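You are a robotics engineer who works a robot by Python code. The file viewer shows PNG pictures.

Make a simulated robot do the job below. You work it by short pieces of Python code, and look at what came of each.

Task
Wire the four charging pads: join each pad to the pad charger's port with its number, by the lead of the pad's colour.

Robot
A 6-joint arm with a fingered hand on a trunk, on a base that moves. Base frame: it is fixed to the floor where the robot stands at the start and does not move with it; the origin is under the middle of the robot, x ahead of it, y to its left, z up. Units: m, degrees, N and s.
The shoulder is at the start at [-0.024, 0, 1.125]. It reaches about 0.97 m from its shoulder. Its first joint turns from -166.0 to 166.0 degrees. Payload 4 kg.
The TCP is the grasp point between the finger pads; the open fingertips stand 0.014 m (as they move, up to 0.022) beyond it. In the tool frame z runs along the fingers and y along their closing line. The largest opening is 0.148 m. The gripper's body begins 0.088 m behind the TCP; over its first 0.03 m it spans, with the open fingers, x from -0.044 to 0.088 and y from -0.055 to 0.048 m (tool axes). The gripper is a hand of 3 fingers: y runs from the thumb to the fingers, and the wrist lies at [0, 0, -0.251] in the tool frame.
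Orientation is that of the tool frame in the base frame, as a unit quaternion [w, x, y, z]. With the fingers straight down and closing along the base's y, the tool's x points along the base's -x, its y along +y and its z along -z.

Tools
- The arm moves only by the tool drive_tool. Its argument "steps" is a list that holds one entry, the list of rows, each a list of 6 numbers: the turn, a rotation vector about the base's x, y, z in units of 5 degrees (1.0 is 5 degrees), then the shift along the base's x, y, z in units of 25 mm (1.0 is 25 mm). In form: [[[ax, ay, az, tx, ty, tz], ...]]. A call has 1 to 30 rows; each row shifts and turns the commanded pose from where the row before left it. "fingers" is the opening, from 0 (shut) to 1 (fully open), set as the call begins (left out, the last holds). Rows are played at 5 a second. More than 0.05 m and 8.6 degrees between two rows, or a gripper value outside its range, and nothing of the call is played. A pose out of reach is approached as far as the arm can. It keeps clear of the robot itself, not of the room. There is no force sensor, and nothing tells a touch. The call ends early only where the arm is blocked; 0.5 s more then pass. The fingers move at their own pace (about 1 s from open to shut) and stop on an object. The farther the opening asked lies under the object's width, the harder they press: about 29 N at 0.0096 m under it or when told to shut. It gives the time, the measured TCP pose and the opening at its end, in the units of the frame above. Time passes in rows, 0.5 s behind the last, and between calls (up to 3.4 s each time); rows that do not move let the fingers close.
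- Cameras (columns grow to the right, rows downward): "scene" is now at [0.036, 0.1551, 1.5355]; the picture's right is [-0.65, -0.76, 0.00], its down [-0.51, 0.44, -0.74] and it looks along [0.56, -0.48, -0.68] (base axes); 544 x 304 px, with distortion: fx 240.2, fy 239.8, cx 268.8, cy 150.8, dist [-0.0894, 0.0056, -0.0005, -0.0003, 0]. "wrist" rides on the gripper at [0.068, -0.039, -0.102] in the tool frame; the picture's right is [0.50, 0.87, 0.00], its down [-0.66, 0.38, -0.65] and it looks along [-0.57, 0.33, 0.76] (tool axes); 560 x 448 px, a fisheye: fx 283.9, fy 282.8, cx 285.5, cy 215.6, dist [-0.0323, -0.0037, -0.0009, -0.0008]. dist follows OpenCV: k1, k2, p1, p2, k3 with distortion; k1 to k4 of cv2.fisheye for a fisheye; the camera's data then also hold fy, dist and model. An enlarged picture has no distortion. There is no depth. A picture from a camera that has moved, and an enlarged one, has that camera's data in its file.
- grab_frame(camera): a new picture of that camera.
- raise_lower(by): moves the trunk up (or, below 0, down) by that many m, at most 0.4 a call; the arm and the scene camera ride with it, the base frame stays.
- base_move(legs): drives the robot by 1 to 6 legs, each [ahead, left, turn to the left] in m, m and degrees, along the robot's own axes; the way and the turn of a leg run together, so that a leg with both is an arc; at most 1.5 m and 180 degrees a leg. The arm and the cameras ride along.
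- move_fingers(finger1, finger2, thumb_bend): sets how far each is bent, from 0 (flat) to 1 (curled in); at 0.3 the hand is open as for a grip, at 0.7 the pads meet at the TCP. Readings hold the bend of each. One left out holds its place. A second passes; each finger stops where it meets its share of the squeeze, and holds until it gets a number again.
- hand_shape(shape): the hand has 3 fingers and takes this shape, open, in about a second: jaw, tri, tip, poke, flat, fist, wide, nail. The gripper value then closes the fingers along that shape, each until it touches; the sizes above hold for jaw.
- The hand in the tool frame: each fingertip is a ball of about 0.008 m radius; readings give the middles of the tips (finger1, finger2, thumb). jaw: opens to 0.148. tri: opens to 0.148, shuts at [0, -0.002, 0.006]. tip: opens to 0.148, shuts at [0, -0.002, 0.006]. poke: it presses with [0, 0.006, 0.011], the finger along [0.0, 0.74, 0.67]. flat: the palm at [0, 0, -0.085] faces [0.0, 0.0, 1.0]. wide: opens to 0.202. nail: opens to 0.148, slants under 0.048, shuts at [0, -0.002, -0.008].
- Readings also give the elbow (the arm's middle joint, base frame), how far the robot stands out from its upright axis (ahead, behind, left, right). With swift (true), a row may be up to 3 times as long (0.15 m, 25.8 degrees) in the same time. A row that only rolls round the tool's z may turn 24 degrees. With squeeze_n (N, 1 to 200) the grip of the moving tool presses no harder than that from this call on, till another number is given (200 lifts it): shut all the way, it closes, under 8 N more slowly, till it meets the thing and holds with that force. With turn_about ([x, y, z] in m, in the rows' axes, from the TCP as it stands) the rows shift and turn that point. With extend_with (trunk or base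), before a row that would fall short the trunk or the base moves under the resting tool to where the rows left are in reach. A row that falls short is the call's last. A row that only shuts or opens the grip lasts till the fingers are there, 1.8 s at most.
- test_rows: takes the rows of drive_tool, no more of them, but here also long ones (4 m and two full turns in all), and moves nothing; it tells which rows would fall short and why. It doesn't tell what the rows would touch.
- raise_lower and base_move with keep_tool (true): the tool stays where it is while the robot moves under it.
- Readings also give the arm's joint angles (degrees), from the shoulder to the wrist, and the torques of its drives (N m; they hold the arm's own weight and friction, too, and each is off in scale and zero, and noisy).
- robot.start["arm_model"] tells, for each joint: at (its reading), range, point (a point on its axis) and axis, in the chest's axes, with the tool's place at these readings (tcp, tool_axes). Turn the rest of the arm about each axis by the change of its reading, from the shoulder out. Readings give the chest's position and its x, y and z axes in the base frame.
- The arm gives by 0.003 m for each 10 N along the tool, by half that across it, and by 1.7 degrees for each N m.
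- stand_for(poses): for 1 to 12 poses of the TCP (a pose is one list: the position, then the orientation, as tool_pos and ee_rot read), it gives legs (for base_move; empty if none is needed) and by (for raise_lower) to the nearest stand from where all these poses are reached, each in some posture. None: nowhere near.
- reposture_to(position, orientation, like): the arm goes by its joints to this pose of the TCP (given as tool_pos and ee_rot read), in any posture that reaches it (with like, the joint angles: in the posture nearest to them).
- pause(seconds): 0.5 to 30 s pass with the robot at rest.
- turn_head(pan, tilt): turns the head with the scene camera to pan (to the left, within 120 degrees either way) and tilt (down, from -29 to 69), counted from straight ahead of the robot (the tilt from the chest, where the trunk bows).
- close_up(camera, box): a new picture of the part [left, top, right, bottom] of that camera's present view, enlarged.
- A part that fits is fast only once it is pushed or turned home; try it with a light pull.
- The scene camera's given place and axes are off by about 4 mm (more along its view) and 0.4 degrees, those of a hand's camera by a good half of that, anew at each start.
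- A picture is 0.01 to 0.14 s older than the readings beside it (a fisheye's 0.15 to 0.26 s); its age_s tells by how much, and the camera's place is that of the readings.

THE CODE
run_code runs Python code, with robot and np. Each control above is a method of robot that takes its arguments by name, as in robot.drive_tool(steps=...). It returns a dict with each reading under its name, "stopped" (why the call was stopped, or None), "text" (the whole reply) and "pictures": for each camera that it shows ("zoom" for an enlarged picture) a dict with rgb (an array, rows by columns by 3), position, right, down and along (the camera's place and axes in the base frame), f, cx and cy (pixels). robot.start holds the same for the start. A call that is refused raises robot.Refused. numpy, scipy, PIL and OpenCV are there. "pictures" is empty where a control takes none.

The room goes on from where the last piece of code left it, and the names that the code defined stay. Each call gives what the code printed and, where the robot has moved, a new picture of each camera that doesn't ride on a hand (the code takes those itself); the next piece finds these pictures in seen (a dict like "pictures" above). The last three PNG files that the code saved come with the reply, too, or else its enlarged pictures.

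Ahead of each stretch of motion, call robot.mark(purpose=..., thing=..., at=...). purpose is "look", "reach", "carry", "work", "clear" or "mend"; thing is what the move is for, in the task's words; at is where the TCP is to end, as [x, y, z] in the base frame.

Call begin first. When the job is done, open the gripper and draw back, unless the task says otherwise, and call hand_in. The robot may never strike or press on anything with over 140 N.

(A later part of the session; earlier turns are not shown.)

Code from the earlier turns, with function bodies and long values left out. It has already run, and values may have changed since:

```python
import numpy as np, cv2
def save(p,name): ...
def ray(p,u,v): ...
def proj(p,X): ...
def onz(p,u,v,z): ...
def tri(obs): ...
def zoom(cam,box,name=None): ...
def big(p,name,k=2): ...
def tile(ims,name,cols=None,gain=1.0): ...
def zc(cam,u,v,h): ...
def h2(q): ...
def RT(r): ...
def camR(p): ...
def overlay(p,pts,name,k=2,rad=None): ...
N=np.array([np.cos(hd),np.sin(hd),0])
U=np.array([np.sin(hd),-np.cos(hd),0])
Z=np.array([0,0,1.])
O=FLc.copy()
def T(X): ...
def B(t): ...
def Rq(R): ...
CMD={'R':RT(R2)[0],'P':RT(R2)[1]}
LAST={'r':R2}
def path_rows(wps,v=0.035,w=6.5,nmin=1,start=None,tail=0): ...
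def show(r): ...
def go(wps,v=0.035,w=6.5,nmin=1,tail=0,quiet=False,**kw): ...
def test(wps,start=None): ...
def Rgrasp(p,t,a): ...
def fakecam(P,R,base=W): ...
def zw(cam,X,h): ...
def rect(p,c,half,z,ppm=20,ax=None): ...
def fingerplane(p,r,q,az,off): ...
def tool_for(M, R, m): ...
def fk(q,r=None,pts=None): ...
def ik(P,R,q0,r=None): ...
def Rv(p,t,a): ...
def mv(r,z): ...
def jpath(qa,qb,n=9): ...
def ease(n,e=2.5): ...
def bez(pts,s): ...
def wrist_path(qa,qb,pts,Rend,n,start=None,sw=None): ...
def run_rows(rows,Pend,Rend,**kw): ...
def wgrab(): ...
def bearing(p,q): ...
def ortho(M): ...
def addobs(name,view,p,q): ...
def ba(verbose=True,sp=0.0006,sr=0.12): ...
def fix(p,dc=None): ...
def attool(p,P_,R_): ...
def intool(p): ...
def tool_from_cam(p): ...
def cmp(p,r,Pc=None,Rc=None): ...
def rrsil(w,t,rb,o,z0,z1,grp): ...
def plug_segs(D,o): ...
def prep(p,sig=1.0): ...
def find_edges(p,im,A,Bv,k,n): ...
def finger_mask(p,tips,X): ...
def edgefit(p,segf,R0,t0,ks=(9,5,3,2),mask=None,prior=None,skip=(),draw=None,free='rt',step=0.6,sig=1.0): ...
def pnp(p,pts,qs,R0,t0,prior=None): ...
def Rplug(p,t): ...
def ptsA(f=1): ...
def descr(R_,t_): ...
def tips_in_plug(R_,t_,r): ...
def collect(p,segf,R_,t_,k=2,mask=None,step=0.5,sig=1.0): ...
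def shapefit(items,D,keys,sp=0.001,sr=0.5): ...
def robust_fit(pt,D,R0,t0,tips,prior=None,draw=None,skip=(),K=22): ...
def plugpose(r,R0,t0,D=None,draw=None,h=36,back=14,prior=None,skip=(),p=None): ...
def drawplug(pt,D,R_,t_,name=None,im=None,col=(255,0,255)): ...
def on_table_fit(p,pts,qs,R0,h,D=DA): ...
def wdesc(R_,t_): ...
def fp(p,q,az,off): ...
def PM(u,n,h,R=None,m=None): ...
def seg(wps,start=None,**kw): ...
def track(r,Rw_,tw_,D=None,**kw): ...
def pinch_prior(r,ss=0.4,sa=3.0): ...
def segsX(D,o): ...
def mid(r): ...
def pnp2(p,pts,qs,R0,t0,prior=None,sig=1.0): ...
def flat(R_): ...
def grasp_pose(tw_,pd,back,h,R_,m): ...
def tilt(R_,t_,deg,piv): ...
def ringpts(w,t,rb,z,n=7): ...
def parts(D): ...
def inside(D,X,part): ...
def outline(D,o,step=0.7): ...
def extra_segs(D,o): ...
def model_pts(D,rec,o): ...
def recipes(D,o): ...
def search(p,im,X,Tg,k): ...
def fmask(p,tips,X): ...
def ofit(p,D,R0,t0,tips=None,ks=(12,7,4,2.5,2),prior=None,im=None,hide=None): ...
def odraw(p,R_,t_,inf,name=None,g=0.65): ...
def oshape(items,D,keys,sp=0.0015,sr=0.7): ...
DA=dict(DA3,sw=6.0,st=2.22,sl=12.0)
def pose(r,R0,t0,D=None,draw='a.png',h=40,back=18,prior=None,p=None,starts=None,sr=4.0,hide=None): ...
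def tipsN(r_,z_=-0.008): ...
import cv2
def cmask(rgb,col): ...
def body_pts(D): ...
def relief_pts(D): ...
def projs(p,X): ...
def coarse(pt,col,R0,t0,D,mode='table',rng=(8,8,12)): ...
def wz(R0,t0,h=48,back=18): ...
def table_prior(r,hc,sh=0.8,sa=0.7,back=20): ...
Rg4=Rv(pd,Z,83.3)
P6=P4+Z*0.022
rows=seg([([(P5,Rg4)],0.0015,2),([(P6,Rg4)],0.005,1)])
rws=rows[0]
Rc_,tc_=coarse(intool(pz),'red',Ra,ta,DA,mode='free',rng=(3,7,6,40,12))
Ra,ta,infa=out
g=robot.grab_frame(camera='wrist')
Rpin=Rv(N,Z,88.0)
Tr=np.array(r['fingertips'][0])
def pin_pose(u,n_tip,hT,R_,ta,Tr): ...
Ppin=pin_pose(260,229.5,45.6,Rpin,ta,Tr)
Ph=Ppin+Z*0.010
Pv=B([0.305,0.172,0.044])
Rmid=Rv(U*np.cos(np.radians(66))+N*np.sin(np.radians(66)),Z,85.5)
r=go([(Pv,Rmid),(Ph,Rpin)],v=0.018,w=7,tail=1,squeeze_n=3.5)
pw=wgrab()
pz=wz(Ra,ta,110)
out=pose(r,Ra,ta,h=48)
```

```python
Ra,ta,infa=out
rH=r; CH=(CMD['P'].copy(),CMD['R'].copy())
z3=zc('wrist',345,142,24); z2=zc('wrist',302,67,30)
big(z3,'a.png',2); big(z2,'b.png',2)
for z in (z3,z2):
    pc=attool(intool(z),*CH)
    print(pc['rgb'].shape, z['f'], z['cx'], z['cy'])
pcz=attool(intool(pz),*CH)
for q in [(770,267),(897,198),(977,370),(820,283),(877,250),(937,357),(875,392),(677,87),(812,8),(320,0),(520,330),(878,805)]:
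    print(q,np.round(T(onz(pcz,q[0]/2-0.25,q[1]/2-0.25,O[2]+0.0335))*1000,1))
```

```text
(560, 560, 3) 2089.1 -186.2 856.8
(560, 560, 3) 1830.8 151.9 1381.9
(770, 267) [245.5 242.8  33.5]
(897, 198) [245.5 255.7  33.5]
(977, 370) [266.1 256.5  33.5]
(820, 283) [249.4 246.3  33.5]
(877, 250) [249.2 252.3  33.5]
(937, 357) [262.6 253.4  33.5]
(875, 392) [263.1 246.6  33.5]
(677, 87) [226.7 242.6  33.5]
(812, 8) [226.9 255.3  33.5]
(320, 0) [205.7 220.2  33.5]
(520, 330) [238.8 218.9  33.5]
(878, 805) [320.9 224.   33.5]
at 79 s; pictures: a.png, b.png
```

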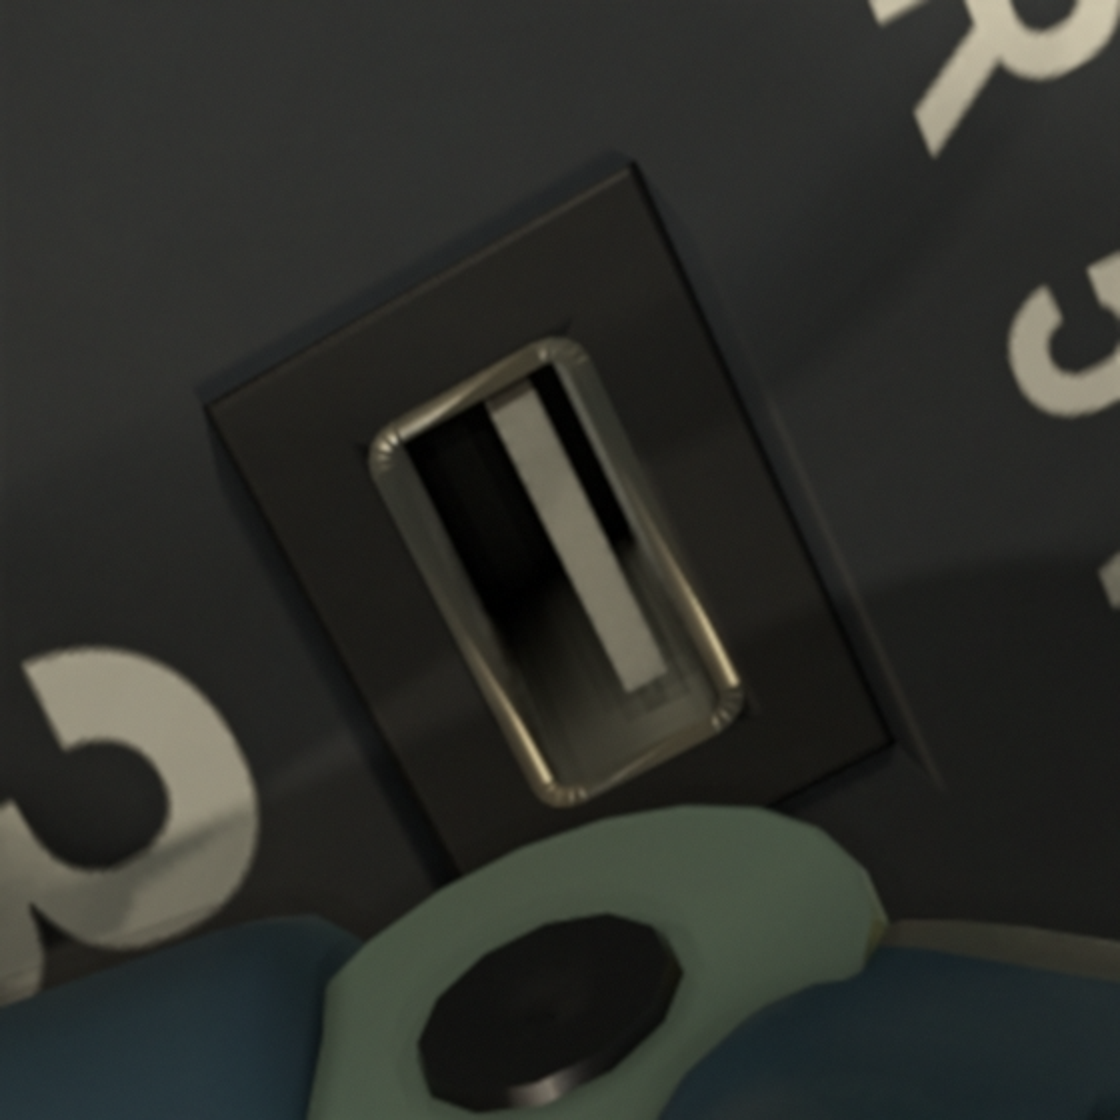

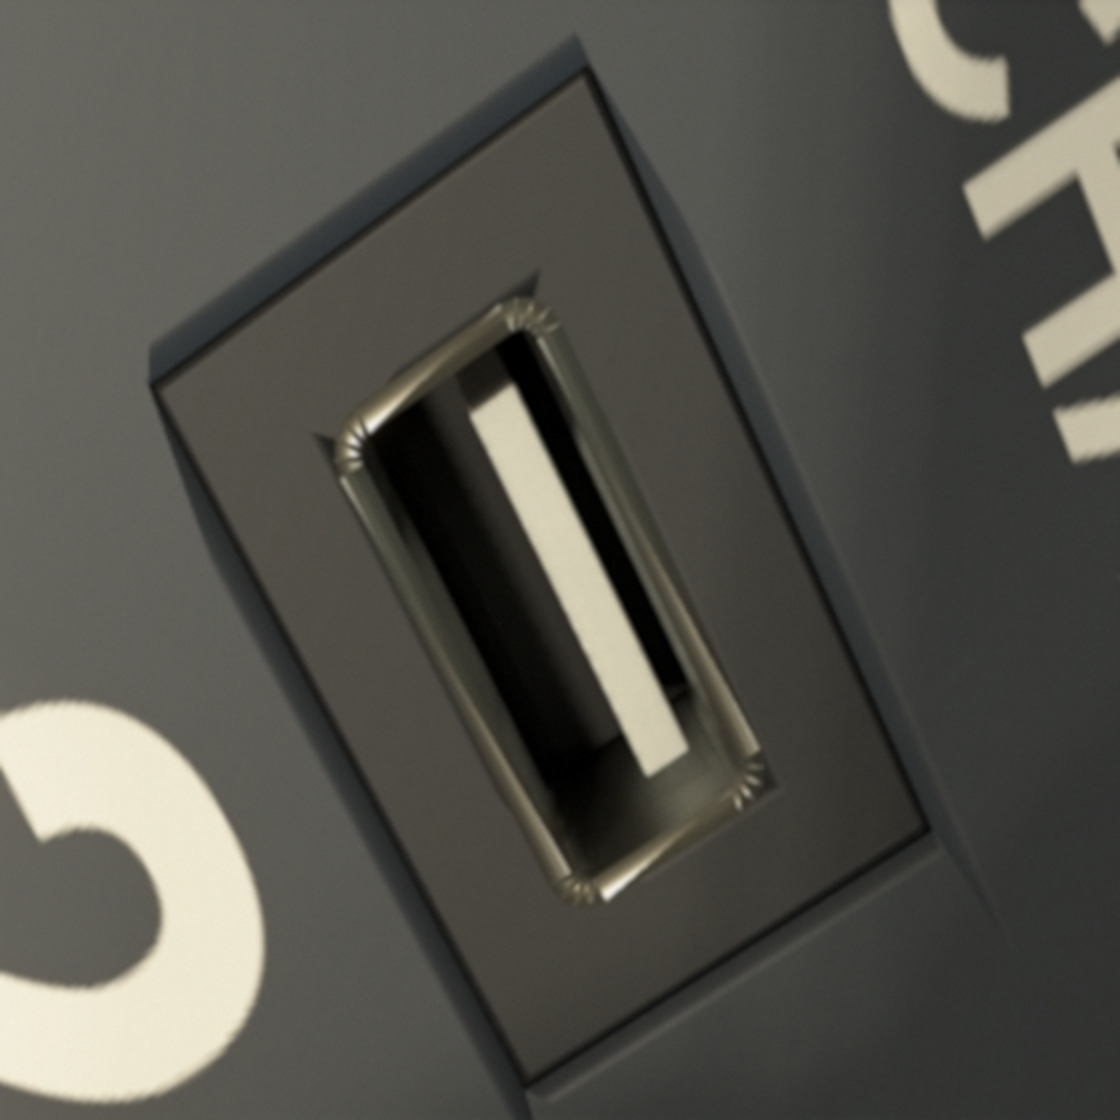

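```python
from PIL import Image
def rectify(pc,u0,u1,n0,n1,h,k=10,grid=10):
    uu,nn=np.meshgrid(np.arange(u0,u1,1/k),np.arange(n1,n0,-1/k))
    X=O+uu.reshape(-1,1)/1000*U+nn.reshape(-1,1)/1000*N+Z*h/1000
    q=proj(pc,X).astype(np.float32)
    im=cv2.remap(pc['rgb'],q[:,0].reshape(uu.shape),q[:,1].reshape(uu.shape),cv2.INTER_CUBIC)
    im=(255*(im/255.)**0.65).astype(np.uint8).copy()
    if grid:
        for u_ in range(int(np.ceil(u0/grid))*grid,int(u1),grid):
            for n_ in range(int(np.ceil(n0/grid))*grid,int(n1),grid):
                cv2.drawMarker(im,(int((u_-u0)*k),int((n1-n_)*k)),(255,255,0),cv2.MARKER_CROSS,7,1)
            cv2.putText(im,str(u_),(int((u_-u0)*k)-14,12),0,0.45,(0,255,255),1)
        for n_ in range(int(np.ceil(n0/grid))*grid,int(n1),grid): cv2.putText(im,str(n_),(0,int((n1-n_)*k)+4),0,0.45,(0,255,255),1)
    return im
zb=zc('wrist',290,100,95)
im=rectify(attool(intool(zb),*CH),180,280,205,275,32.0,k=14)
Image.fromarray(im).save('a.png')
pts3=[(207,407),(632,167),(890,745)]; pts2=[(155,385),(585,72),(928,830),(526,1087)]
for h in (34,32,30):
    print(h,[np.round(T(onz(attool(intool(z3),*CH),q[0]/2-.25,q[1]/2-.25,O[2]+h/1000))[:2]*1000,2).tolist() for q in pts3],[np.round(T(onz(attool(intool(z2),*CH),q[0]/2-.25,q[1]/2-.25,O[2]+h/1000))[:2]*1000,2).tolist() for q in pts2])
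print(T(attool(intool(z2),*CH)['position']))
```

```text
34 [[245.79, 242.82], [245.52, 255.81], [265.98, 256.26]] [[206.16, 241.98], [205.89, 254.89], [226.3, 255.45], [226.64, 242.35]]
32 [[246.69, 242.7], [246.41, 255.92], [267.23, 256.38]] [[206.36, 241.85], [206.09, 254.98], [226.86, 255.55], [227.2, 242.22]]
30 [[247.58, 242.58], [247.3, 256.03], [268.48, 256.5]] [[206.57, 241.71], [206.29, 255.07], [227.41, 255.65], [227.76, 242.09]]
[0.1944 0.2496 0.1487]
at 79 s; pictures: a.png
```

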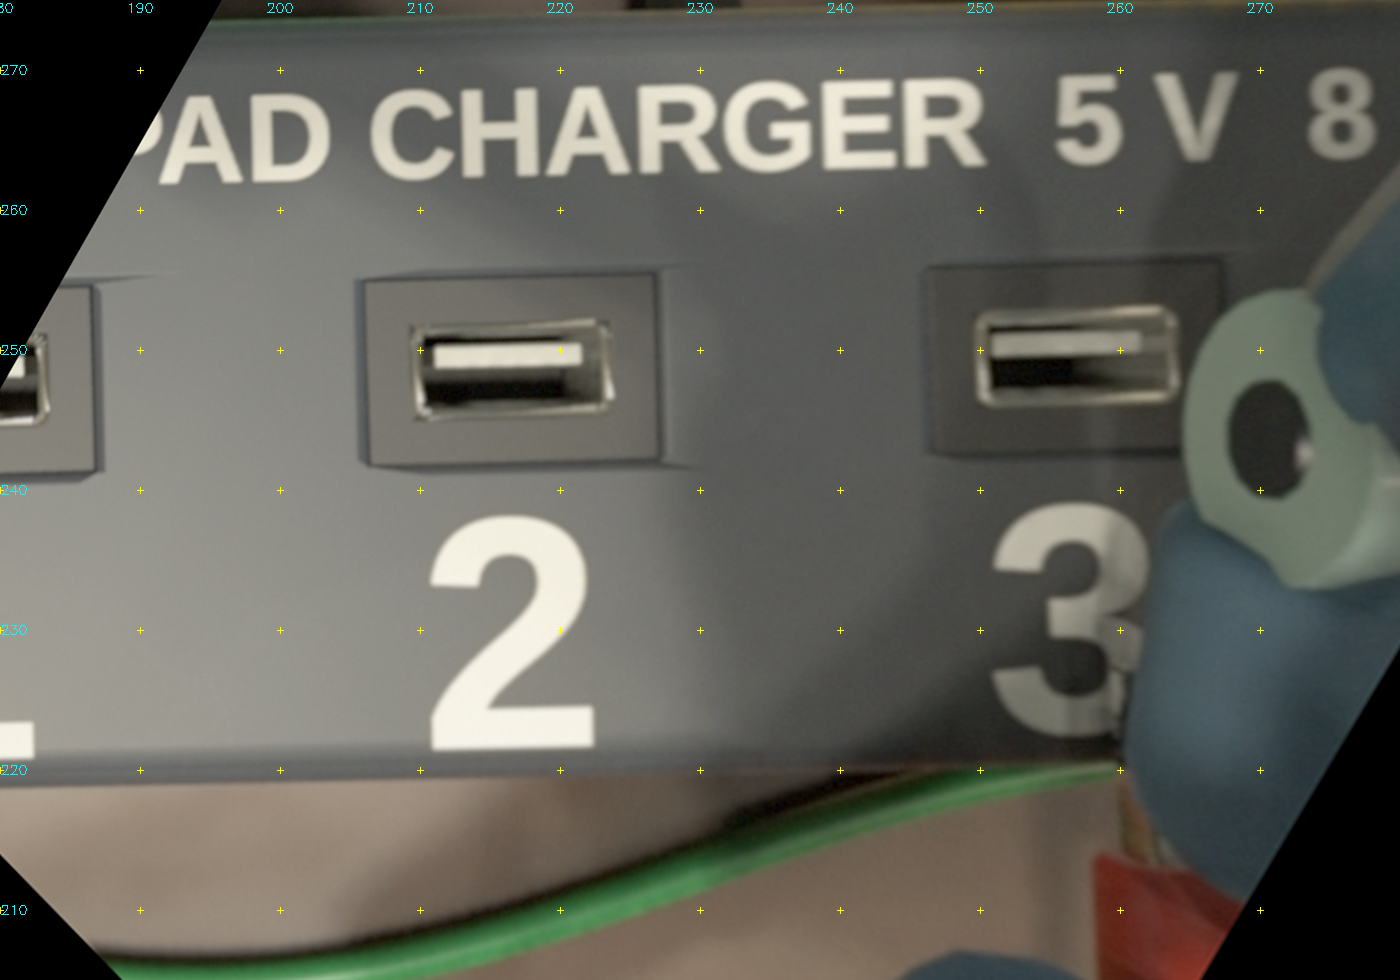

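```python
Ppin=B([0.2604,0.2175,0.0346])
robot.mark(purpose='carry',thing='red lead, wide plug',at=Ppin.tolist())
r=go([(B([0.2604,0.217,0.041]),Rpin),(Ppin,Rpin)],v=0.0035,tail=1)
pz=wz(Ra,ta,110); big(pz,'b.png',2)
out=pose(r,Ra,ta,h=48)
print(wdesc(CMD['R']@out[0],CMD['P']+CMD['R']@out[1]))
```

```text
t 79.8 tcp(T) [261.2458 217.245   37.    ] err mm(T) [ 0.8458 -0.255   2.4   ] rot err [-0.0315  0.3587 -0.1362] stopped None
 bend [0.74, 0.71, 0.58] tips [[0.0091, 0.0052, -0.0109], [-0.0136, 0.0081, -0.0084], [-0.0005, -0.0183, -0.0078]] 
 q [2.5, 45.1, 0.0, 86.2, 1.2, 39.0, 56.5] tau [0.98, -20.82, 0.53, -4.57, 0.13, -0.33, -0.06]
tip [  0.78 -14.88   2.2 ] slant 84.88 lean 1.23 roll 0.01 score 30/51 sd [0.92 0.69 1.78] [2.  2.8 1.2]
 tips in plug [[0.7, 12.7, -5.6], [-13.5, 8.5, -23.2], [15.8, 7.8, -25.6]]
tip [261.18 232.45  32.92] axis [ 0.021  0.998 -0.054] (yaw 88.8) top [-0.     0.054  0.999]
at 80 s; pictures: scene, b.png, a.png
```

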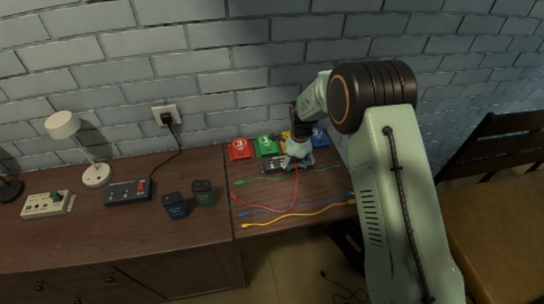

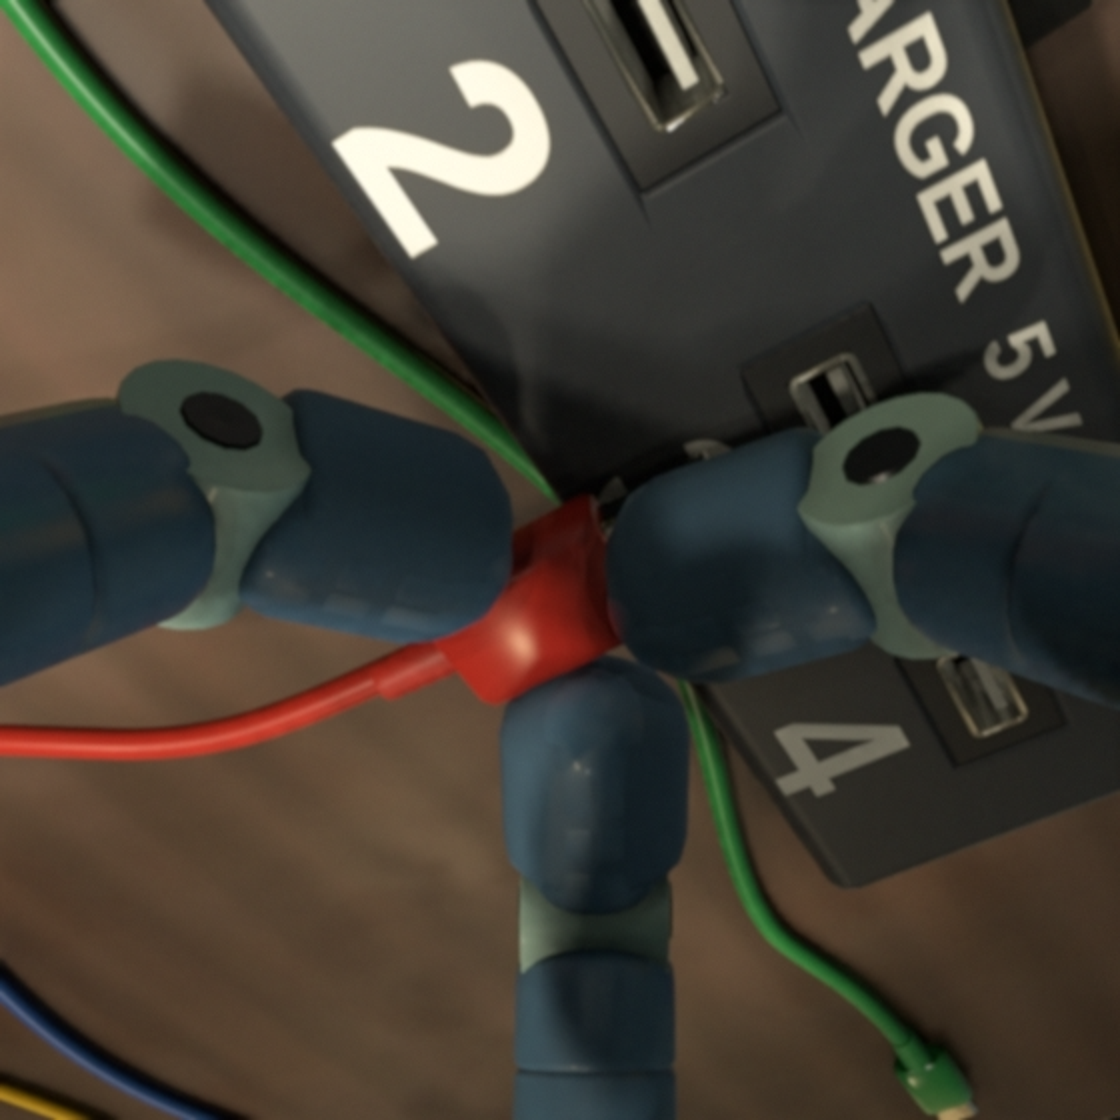

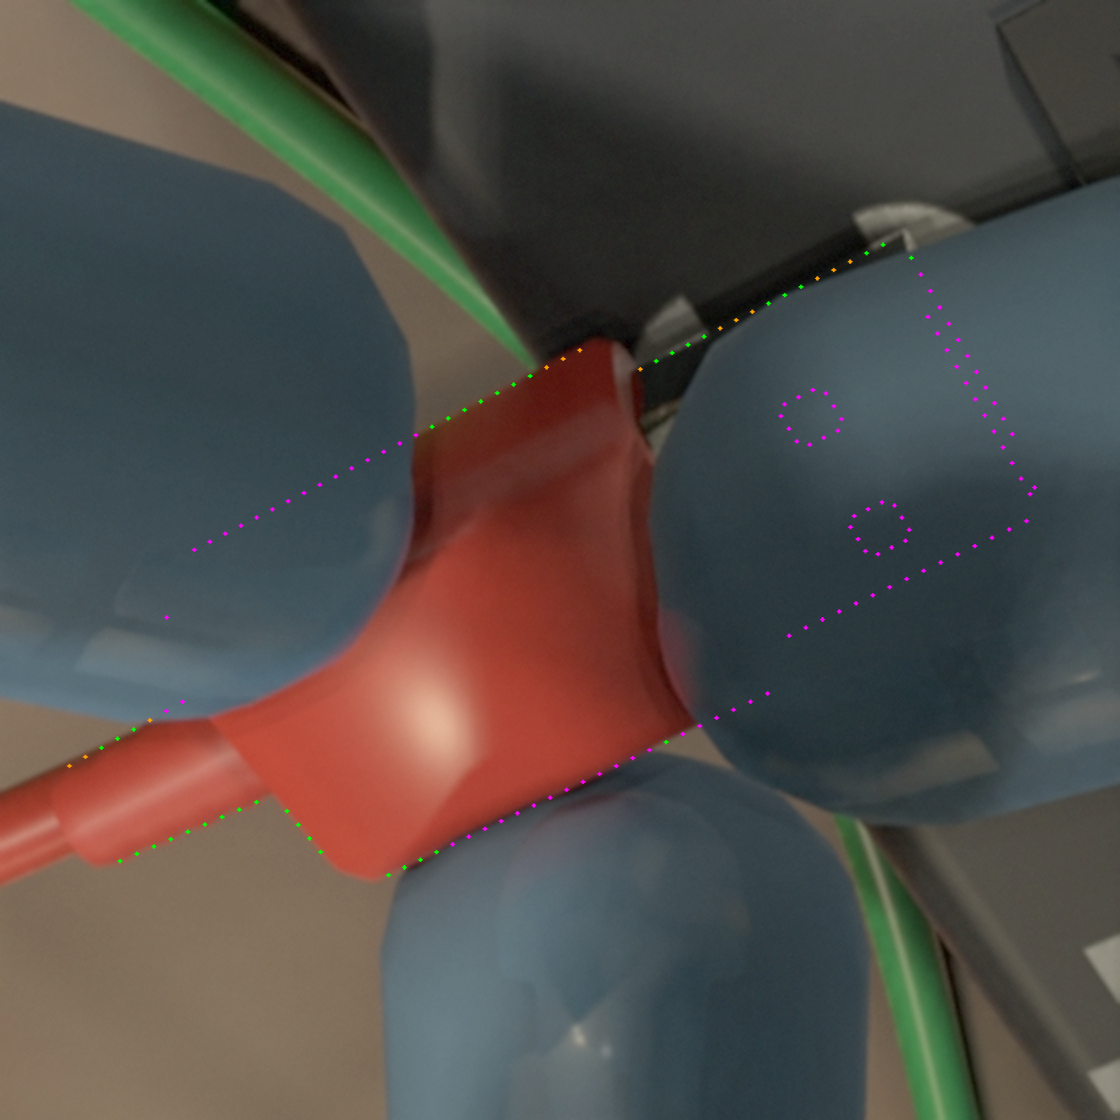

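```python
Ra,ta,infa=out
Ppin2=Ppin-N*0.0025-Z*0.0003
robot.mark(purpose='reach',thing='red lead, wide plug',at=Ppin2.tolist())
r=go([(Ppin2,Rpin)],v=0.001,nmin=3,fingers=0.135)
tg=ta+Rpin.T@N*0.002
out=pose(r,Ra,tg,h=48)
print(wdesc(CMD['R']@out[0],CMD['P']+CMD['R']@out[1]))
```

```text
t 81.4 tcp(T) [261.4985 214.708   36.3   ] err mm(T) [ 1.0985 -0.292   2.    ] rot err [ 0.2264  0.3451 -0.1236] stopped None
 bend [0.73, 0.7, 0.57] tips [[0.011, 0.0069, -0.0106], [-0.0167, 0.0085, -0.008], [-0.0006, -0.0196, -0.0075]] 
 q [2.6, 44.8, 0.0, 86.9, 1.2, 38.5, 56.5] tau [1.34, -20.76, 0.51, -3.66, 0.02, 0.05, -0.11]
tip [  0.29 -16.76   1.07] slant 82.63 lean -0.12 roll -1.11 score 48/73 sd [0.79 0.59 1.45] [1.6 2.5 0.9]
 tips in plug [[0.0, 11.1, -5.3], [-15.2, 5.8, -28.0], [17.1, 4.7, -27.9]]
tip [260.69 231.79  33.82] axis [-0.002  0.996 -0.094] (yaw 90.1) top [0.019 0.094 0.995]
at 81 s; pictures: scene, a.png
```

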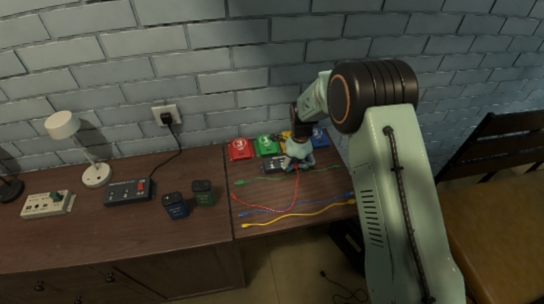

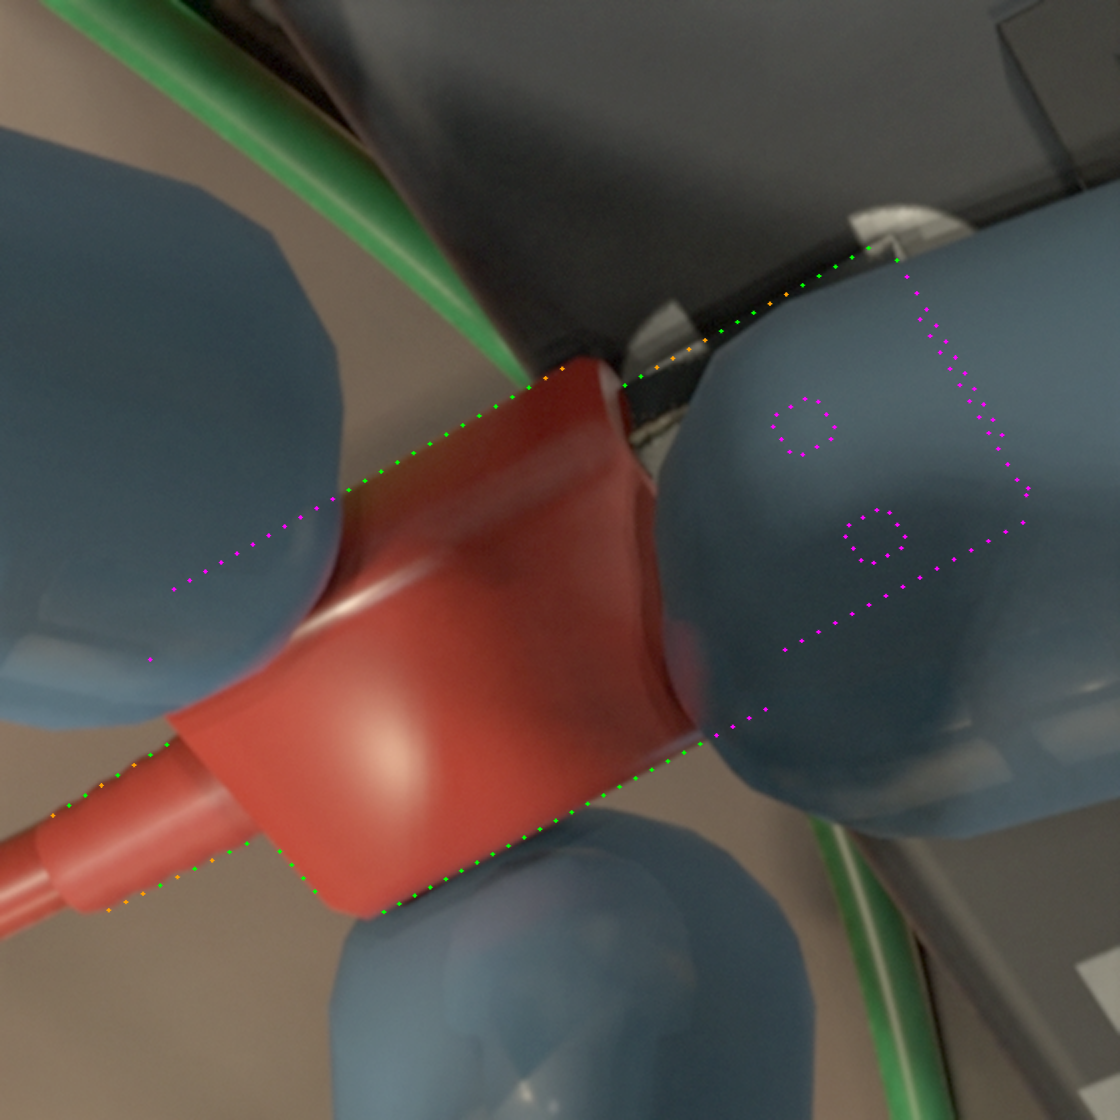

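```python
Ra,ta,infa=out
r=robot.move_fingers(finger2=0.61,thumb_bend=0.61); LAST['r']=r; show(r)
pz=wz(Ra,ta,90); big(pz,'b.png',2)
out=pose(r,Ra,ta,h=48)
print(wdesc(CMD['R']@out[0],CMD['P']+CMD['R']@out[1]))
```

```text
t 82.6 tcp(T) [260.46   213.6585  36.2   ] err mm(T) [ 0.06   -1.3415  1.9   ] rot err [ 0.1192  0.2993 -0.1373] stopped None
 bend [0.73, 0.7, 0.61] tips [[0.011, 0.0069, -0.0106], [-0.0144, 0.0084, -0.0058], [-0.0004, -0.0158, -0.0047]] 
 q [2.5, 44.8, 0.0, 87.0, 1.2, 38.5, 56.5] tau [1.91, -21.06, 0.49, -4.33, -0.16, -0.37, -0.05]
tip [  1.31 -17.62   1.77] slant 85.03 lean 0.32 roll -0.59 score 35/60 sd [0.99 0.69 1.64] [2.8 2.9 1.6]
 tips in plug [[0.9, 11.9, -5.7], [-13.3, 5.4, -26.4], [14.7, 4.1, -26.4]]
tip [261.71 232.67  33.15] axis [ 0.006  0.999 -0.052] (yaw 89.7) top [0.01  0.052 0.999]
at 83 s; pictures: scene, b.png, a.png
```

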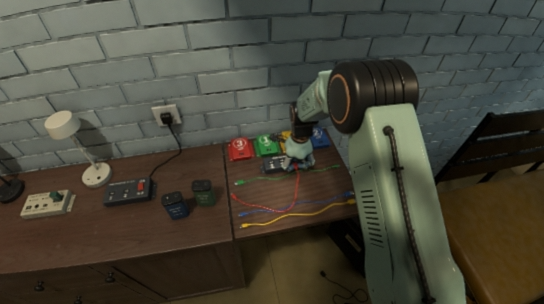

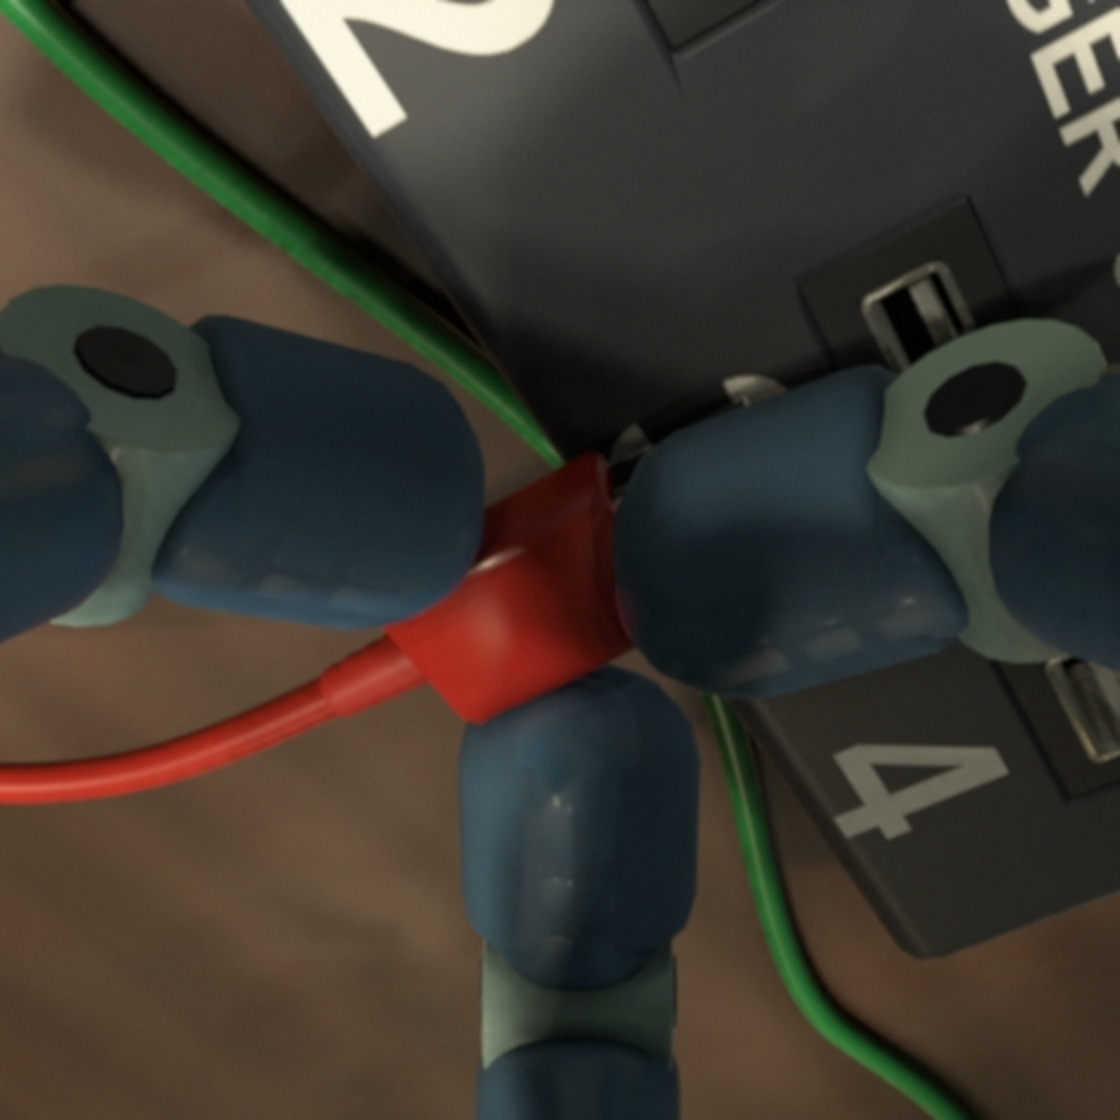

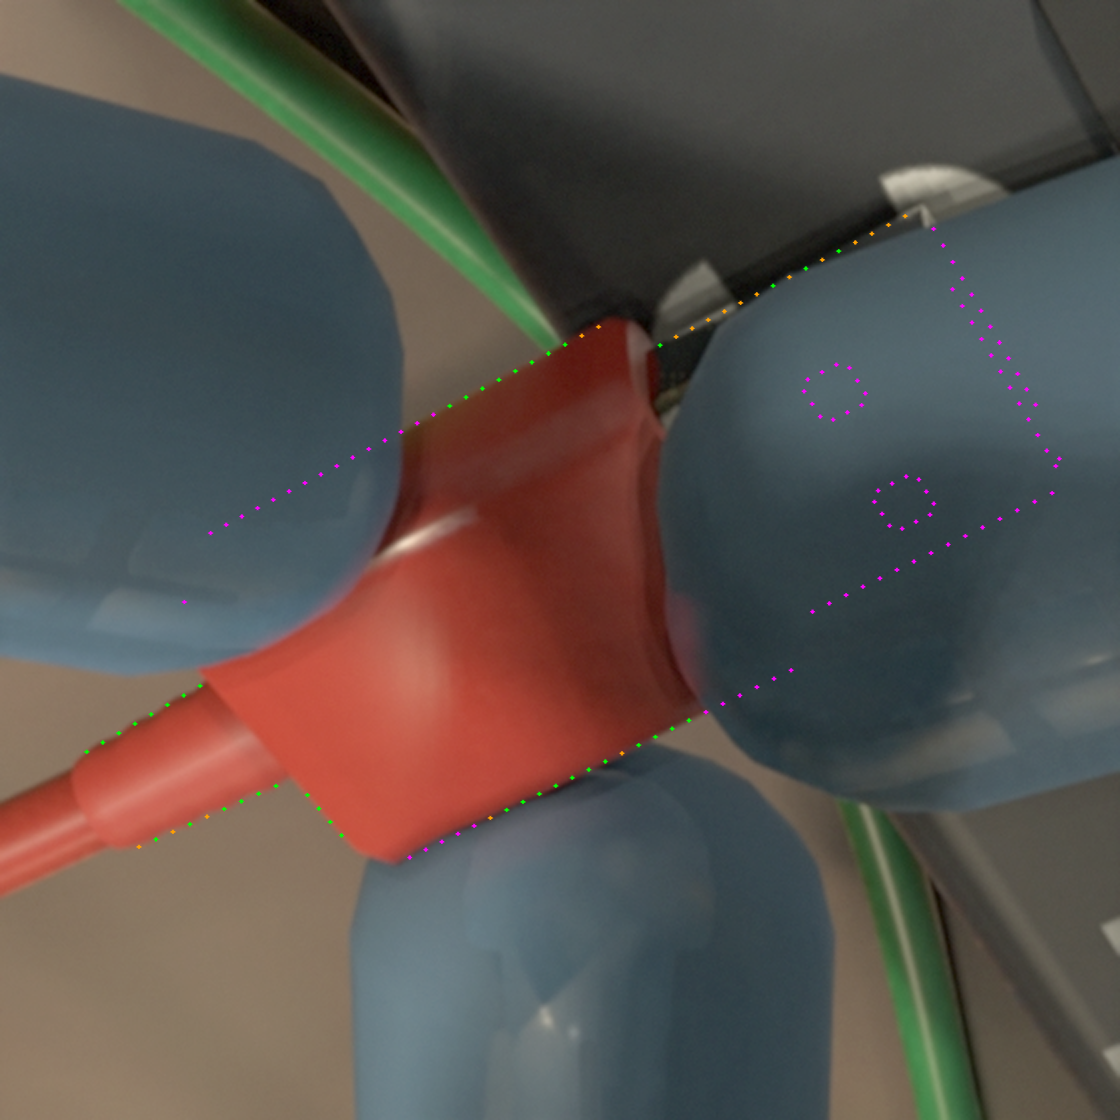

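```python
Ra,ta,infa=out
pz=wz(Ra,ta,90); big(pz,'b.png',2)
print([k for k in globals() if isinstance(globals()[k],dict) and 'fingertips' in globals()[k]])
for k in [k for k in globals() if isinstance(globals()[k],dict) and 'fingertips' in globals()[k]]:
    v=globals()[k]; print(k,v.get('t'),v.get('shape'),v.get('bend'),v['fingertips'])
```

```text
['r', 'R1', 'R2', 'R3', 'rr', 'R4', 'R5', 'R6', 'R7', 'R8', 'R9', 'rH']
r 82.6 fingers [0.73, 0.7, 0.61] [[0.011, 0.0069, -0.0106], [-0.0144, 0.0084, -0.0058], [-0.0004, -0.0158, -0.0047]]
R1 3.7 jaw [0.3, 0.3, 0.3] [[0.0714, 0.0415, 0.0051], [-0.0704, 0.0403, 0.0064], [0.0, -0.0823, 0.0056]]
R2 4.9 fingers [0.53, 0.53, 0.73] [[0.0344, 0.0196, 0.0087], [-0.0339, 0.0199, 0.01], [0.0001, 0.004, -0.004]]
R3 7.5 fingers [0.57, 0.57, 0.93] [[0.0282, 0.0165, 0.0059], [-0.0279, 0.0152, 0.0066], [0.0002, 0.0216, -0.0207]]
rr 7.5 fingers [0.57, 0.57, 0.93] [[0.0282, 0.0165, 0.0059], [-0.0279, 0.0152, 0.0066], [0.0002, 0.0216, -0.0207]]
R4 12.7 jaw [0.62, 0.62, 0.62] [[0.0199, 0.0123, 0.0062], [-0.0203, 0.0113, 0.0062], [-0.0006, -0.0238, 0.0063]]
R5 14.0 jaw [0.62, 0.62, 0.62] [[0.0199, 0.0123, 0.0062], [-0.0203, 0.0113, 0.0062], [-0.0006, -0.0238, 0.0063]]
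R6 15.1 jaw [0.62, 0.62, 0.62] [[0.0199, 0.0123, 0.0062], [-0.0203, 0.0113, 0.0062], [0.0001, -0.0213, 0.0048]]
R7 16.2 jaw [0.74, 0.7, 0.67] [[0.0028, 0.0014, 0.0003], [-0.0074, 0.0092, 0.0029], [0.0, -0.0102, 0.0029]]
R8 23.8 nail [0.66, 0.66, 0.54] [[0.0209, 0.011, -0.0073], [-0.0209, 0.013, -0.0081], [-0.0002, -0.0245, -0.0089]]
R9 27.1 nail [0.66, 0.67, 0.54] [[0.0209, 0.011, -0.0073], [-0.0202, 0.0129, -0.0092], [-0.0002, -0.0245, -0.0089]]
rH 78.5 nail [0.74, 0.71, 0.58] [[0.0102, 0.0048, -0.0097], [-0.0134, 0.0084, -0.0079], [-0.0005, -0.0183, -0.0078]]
at 83 s; pictures: b.png
```

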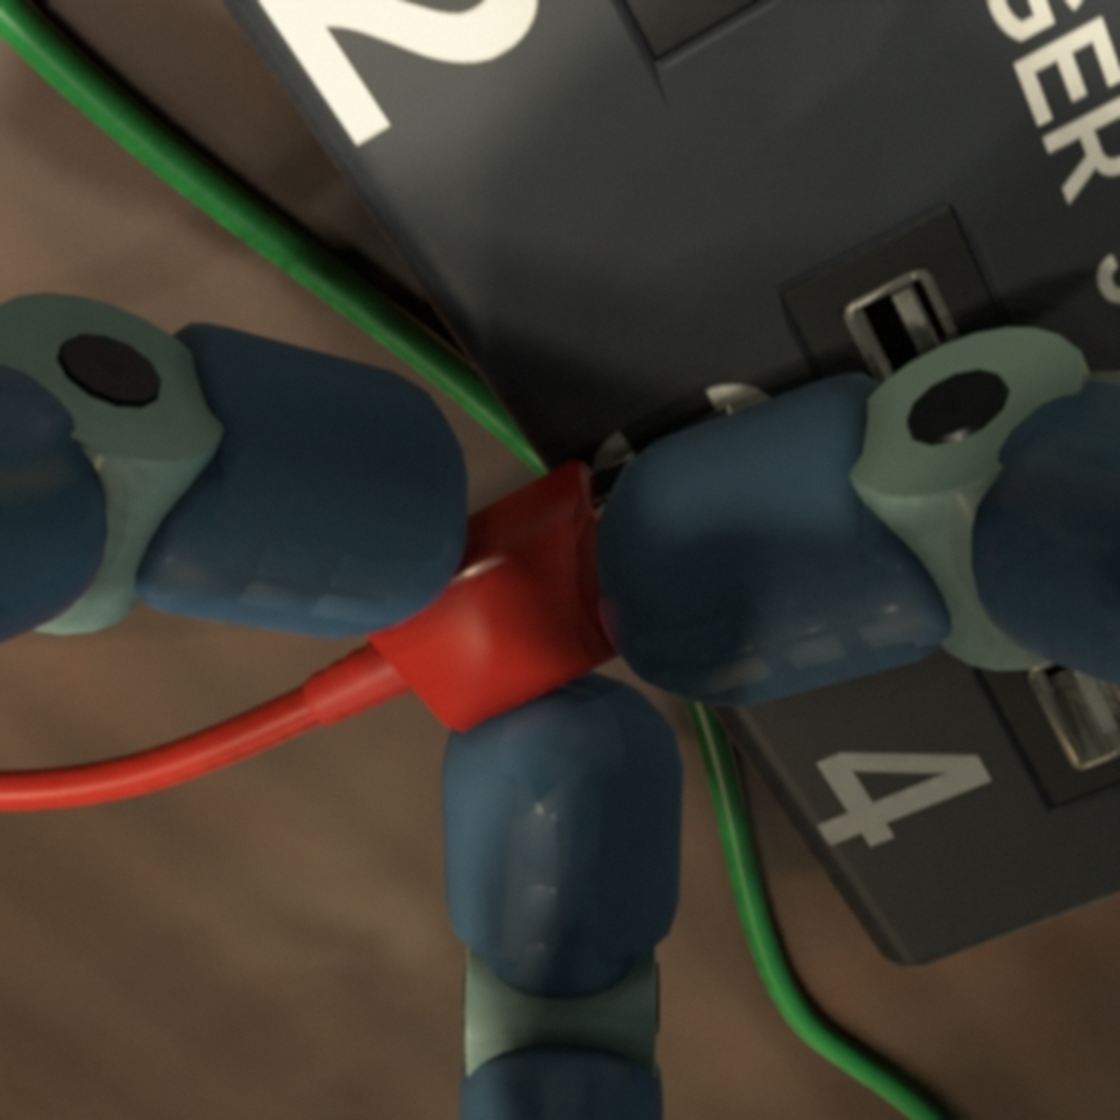

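```python
r=robot.move_fingers(finger2=0.56,thumb_bend=0.56); LAST['r']=r; show(r)
pz=wz(Ra,ta,90); big(pz,'b.png',2)
out=pose(r,Ra,ta,h=48)
print(wdesc(CMD['R']@out[0],CMD['P']+CMD['R']@out[1]))
```

```text
t 83.9 tcp(T) [260.3589 214.6733  36.9   ] err mm(T) [-0.0411 -0.3267  2.6   ] rot err [ 0.1192  0.2993 -0.1373] stopped None
 bend [0.73, 0.63, 0.57] tips [[0.0111, 0.0058, -0.0109], [-0.0231, 0.0127, -0.0042], [0.0004, -0.0224, -0.0056]] 
 q [2.5, 44.9, 0.0, 86.9, 1.2, 38.5, 56.5] tau [1.01, -21.14, 0.28, -3.98, 0.03, 0.09, -0.15]
tip [  0.74 -16.94   1.07] slant 83.65 lean -0.24 roll -0.57 score 59/77 sd [0.76 0.43 1.1 ] [2.5 1.8 1.2]
 tips in plug [[1.4, 11.4, -5.7], [-21.7, 2.1, -31.1], [20.5, 3.3, -28.3]]
tip [261.14 231.97  33.82] axis [-0.004  0.997 -0.076] (yaw 90.2) top [0.01  0.076 0.997]
at 84 s; pictures: scene, b.png, a.png
```

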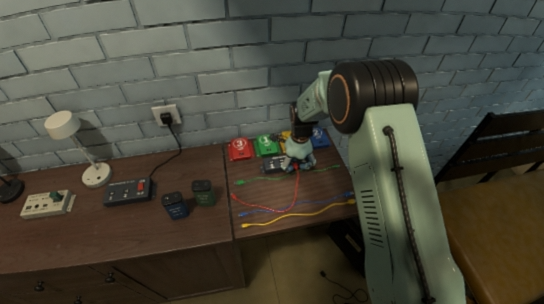

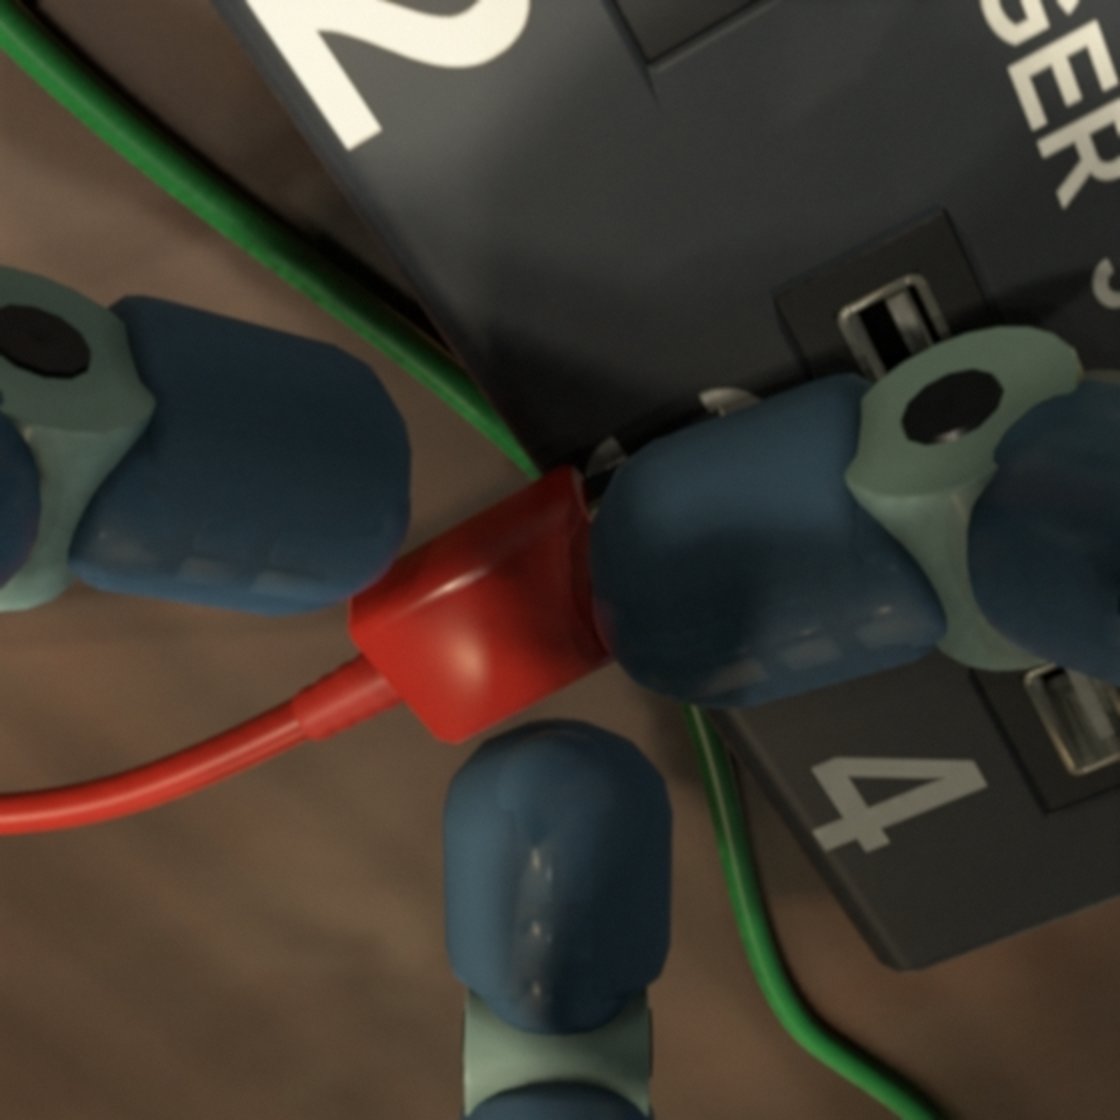

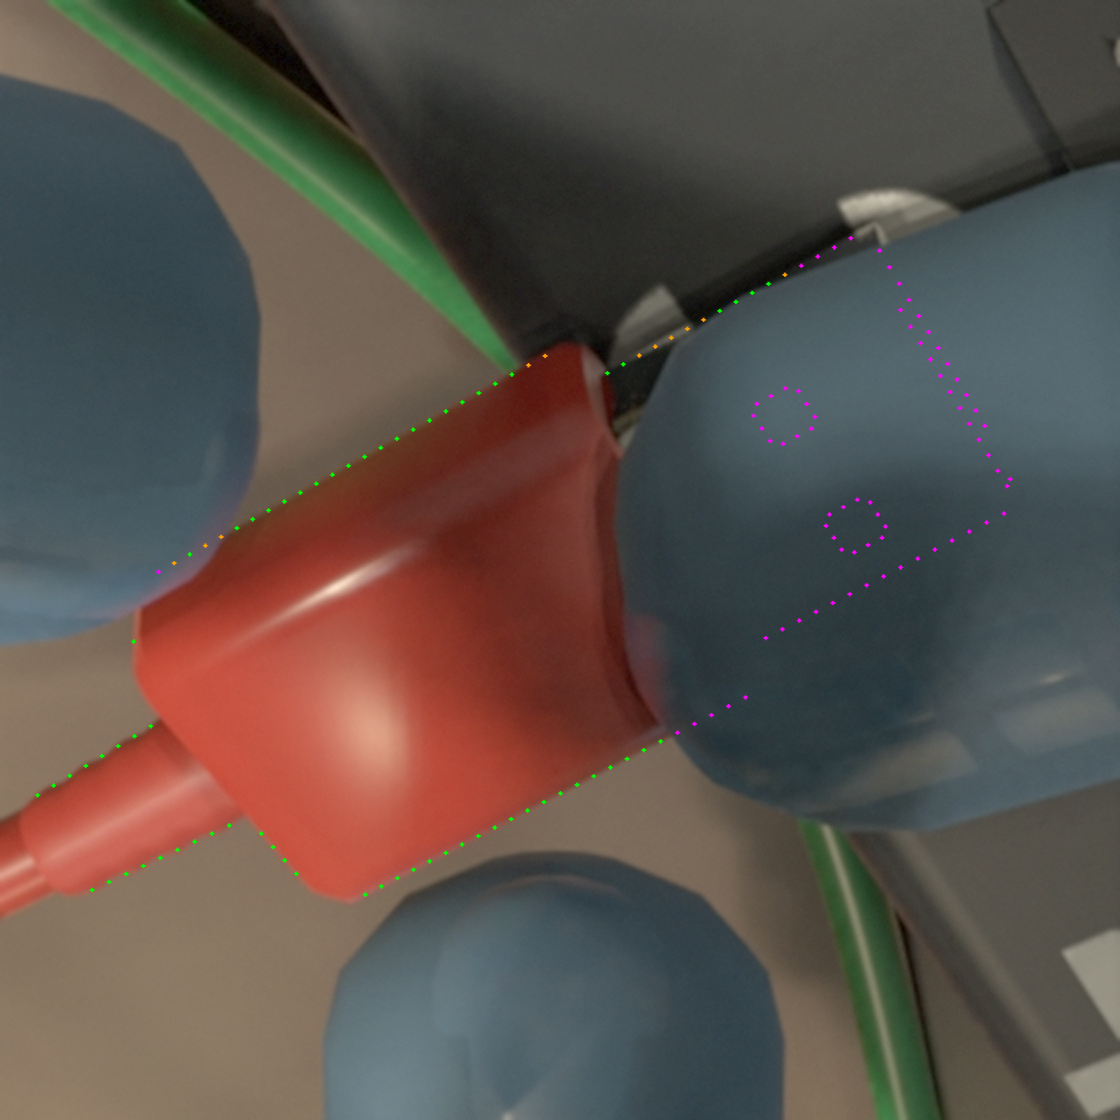

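```python
Ra,ta,infa=out
r=go([(CMD['P'],CMD['R'])],nmin=2,squeeze_n=10)
pz=wz(Ra,ta,90); big(pz,'b.png',2)
out=pose(r,Ra,ta,h=48)
print(wdesc(CMD['R']@out[0],CMD['P']+CMD['R']@out[1]))
```

```text
t 84.7 tcp(T) [260.2633 214.6441  36.9   ] err mm(T) [-0.1367 -0.3559  2.6   ] rot err [ 0.1192  0.2993 -0.1373] stopped None
 bend [0.73, 0.57, 0.57] tips [[0.0111, 0.0058, -0.0109], [-0.029, 0.0171, 0.0009], [-0.0005, -0.0233, -0.0068]] 
 q [2.5, 44.9, 0.0, 86.9, 1.2, 38.5, 56.5] tau [1.45, -20.81, 0.48, -4.22, 0.02, 0.1, -0.13]
tip [  0.94 -16.94   1.4 ] slant 82.81 lean 0.23 roll -0.85 score 58/78 sd [0.82 0.45 1.2 ] [2.6 1.9 1.2]
 tips in plug [[1.6, 11.6, -5.9], [-28.6, -3.3, -33.2], [20.8, 4.2, -29.9]]
tip [261.34 231.98  33.49] axis [ 0.004  0.996 -0.09 ] (yaw 89.8) top [0.015 0.09  0.996]
at 85 s; pictures: scene, b.png, a.png
```

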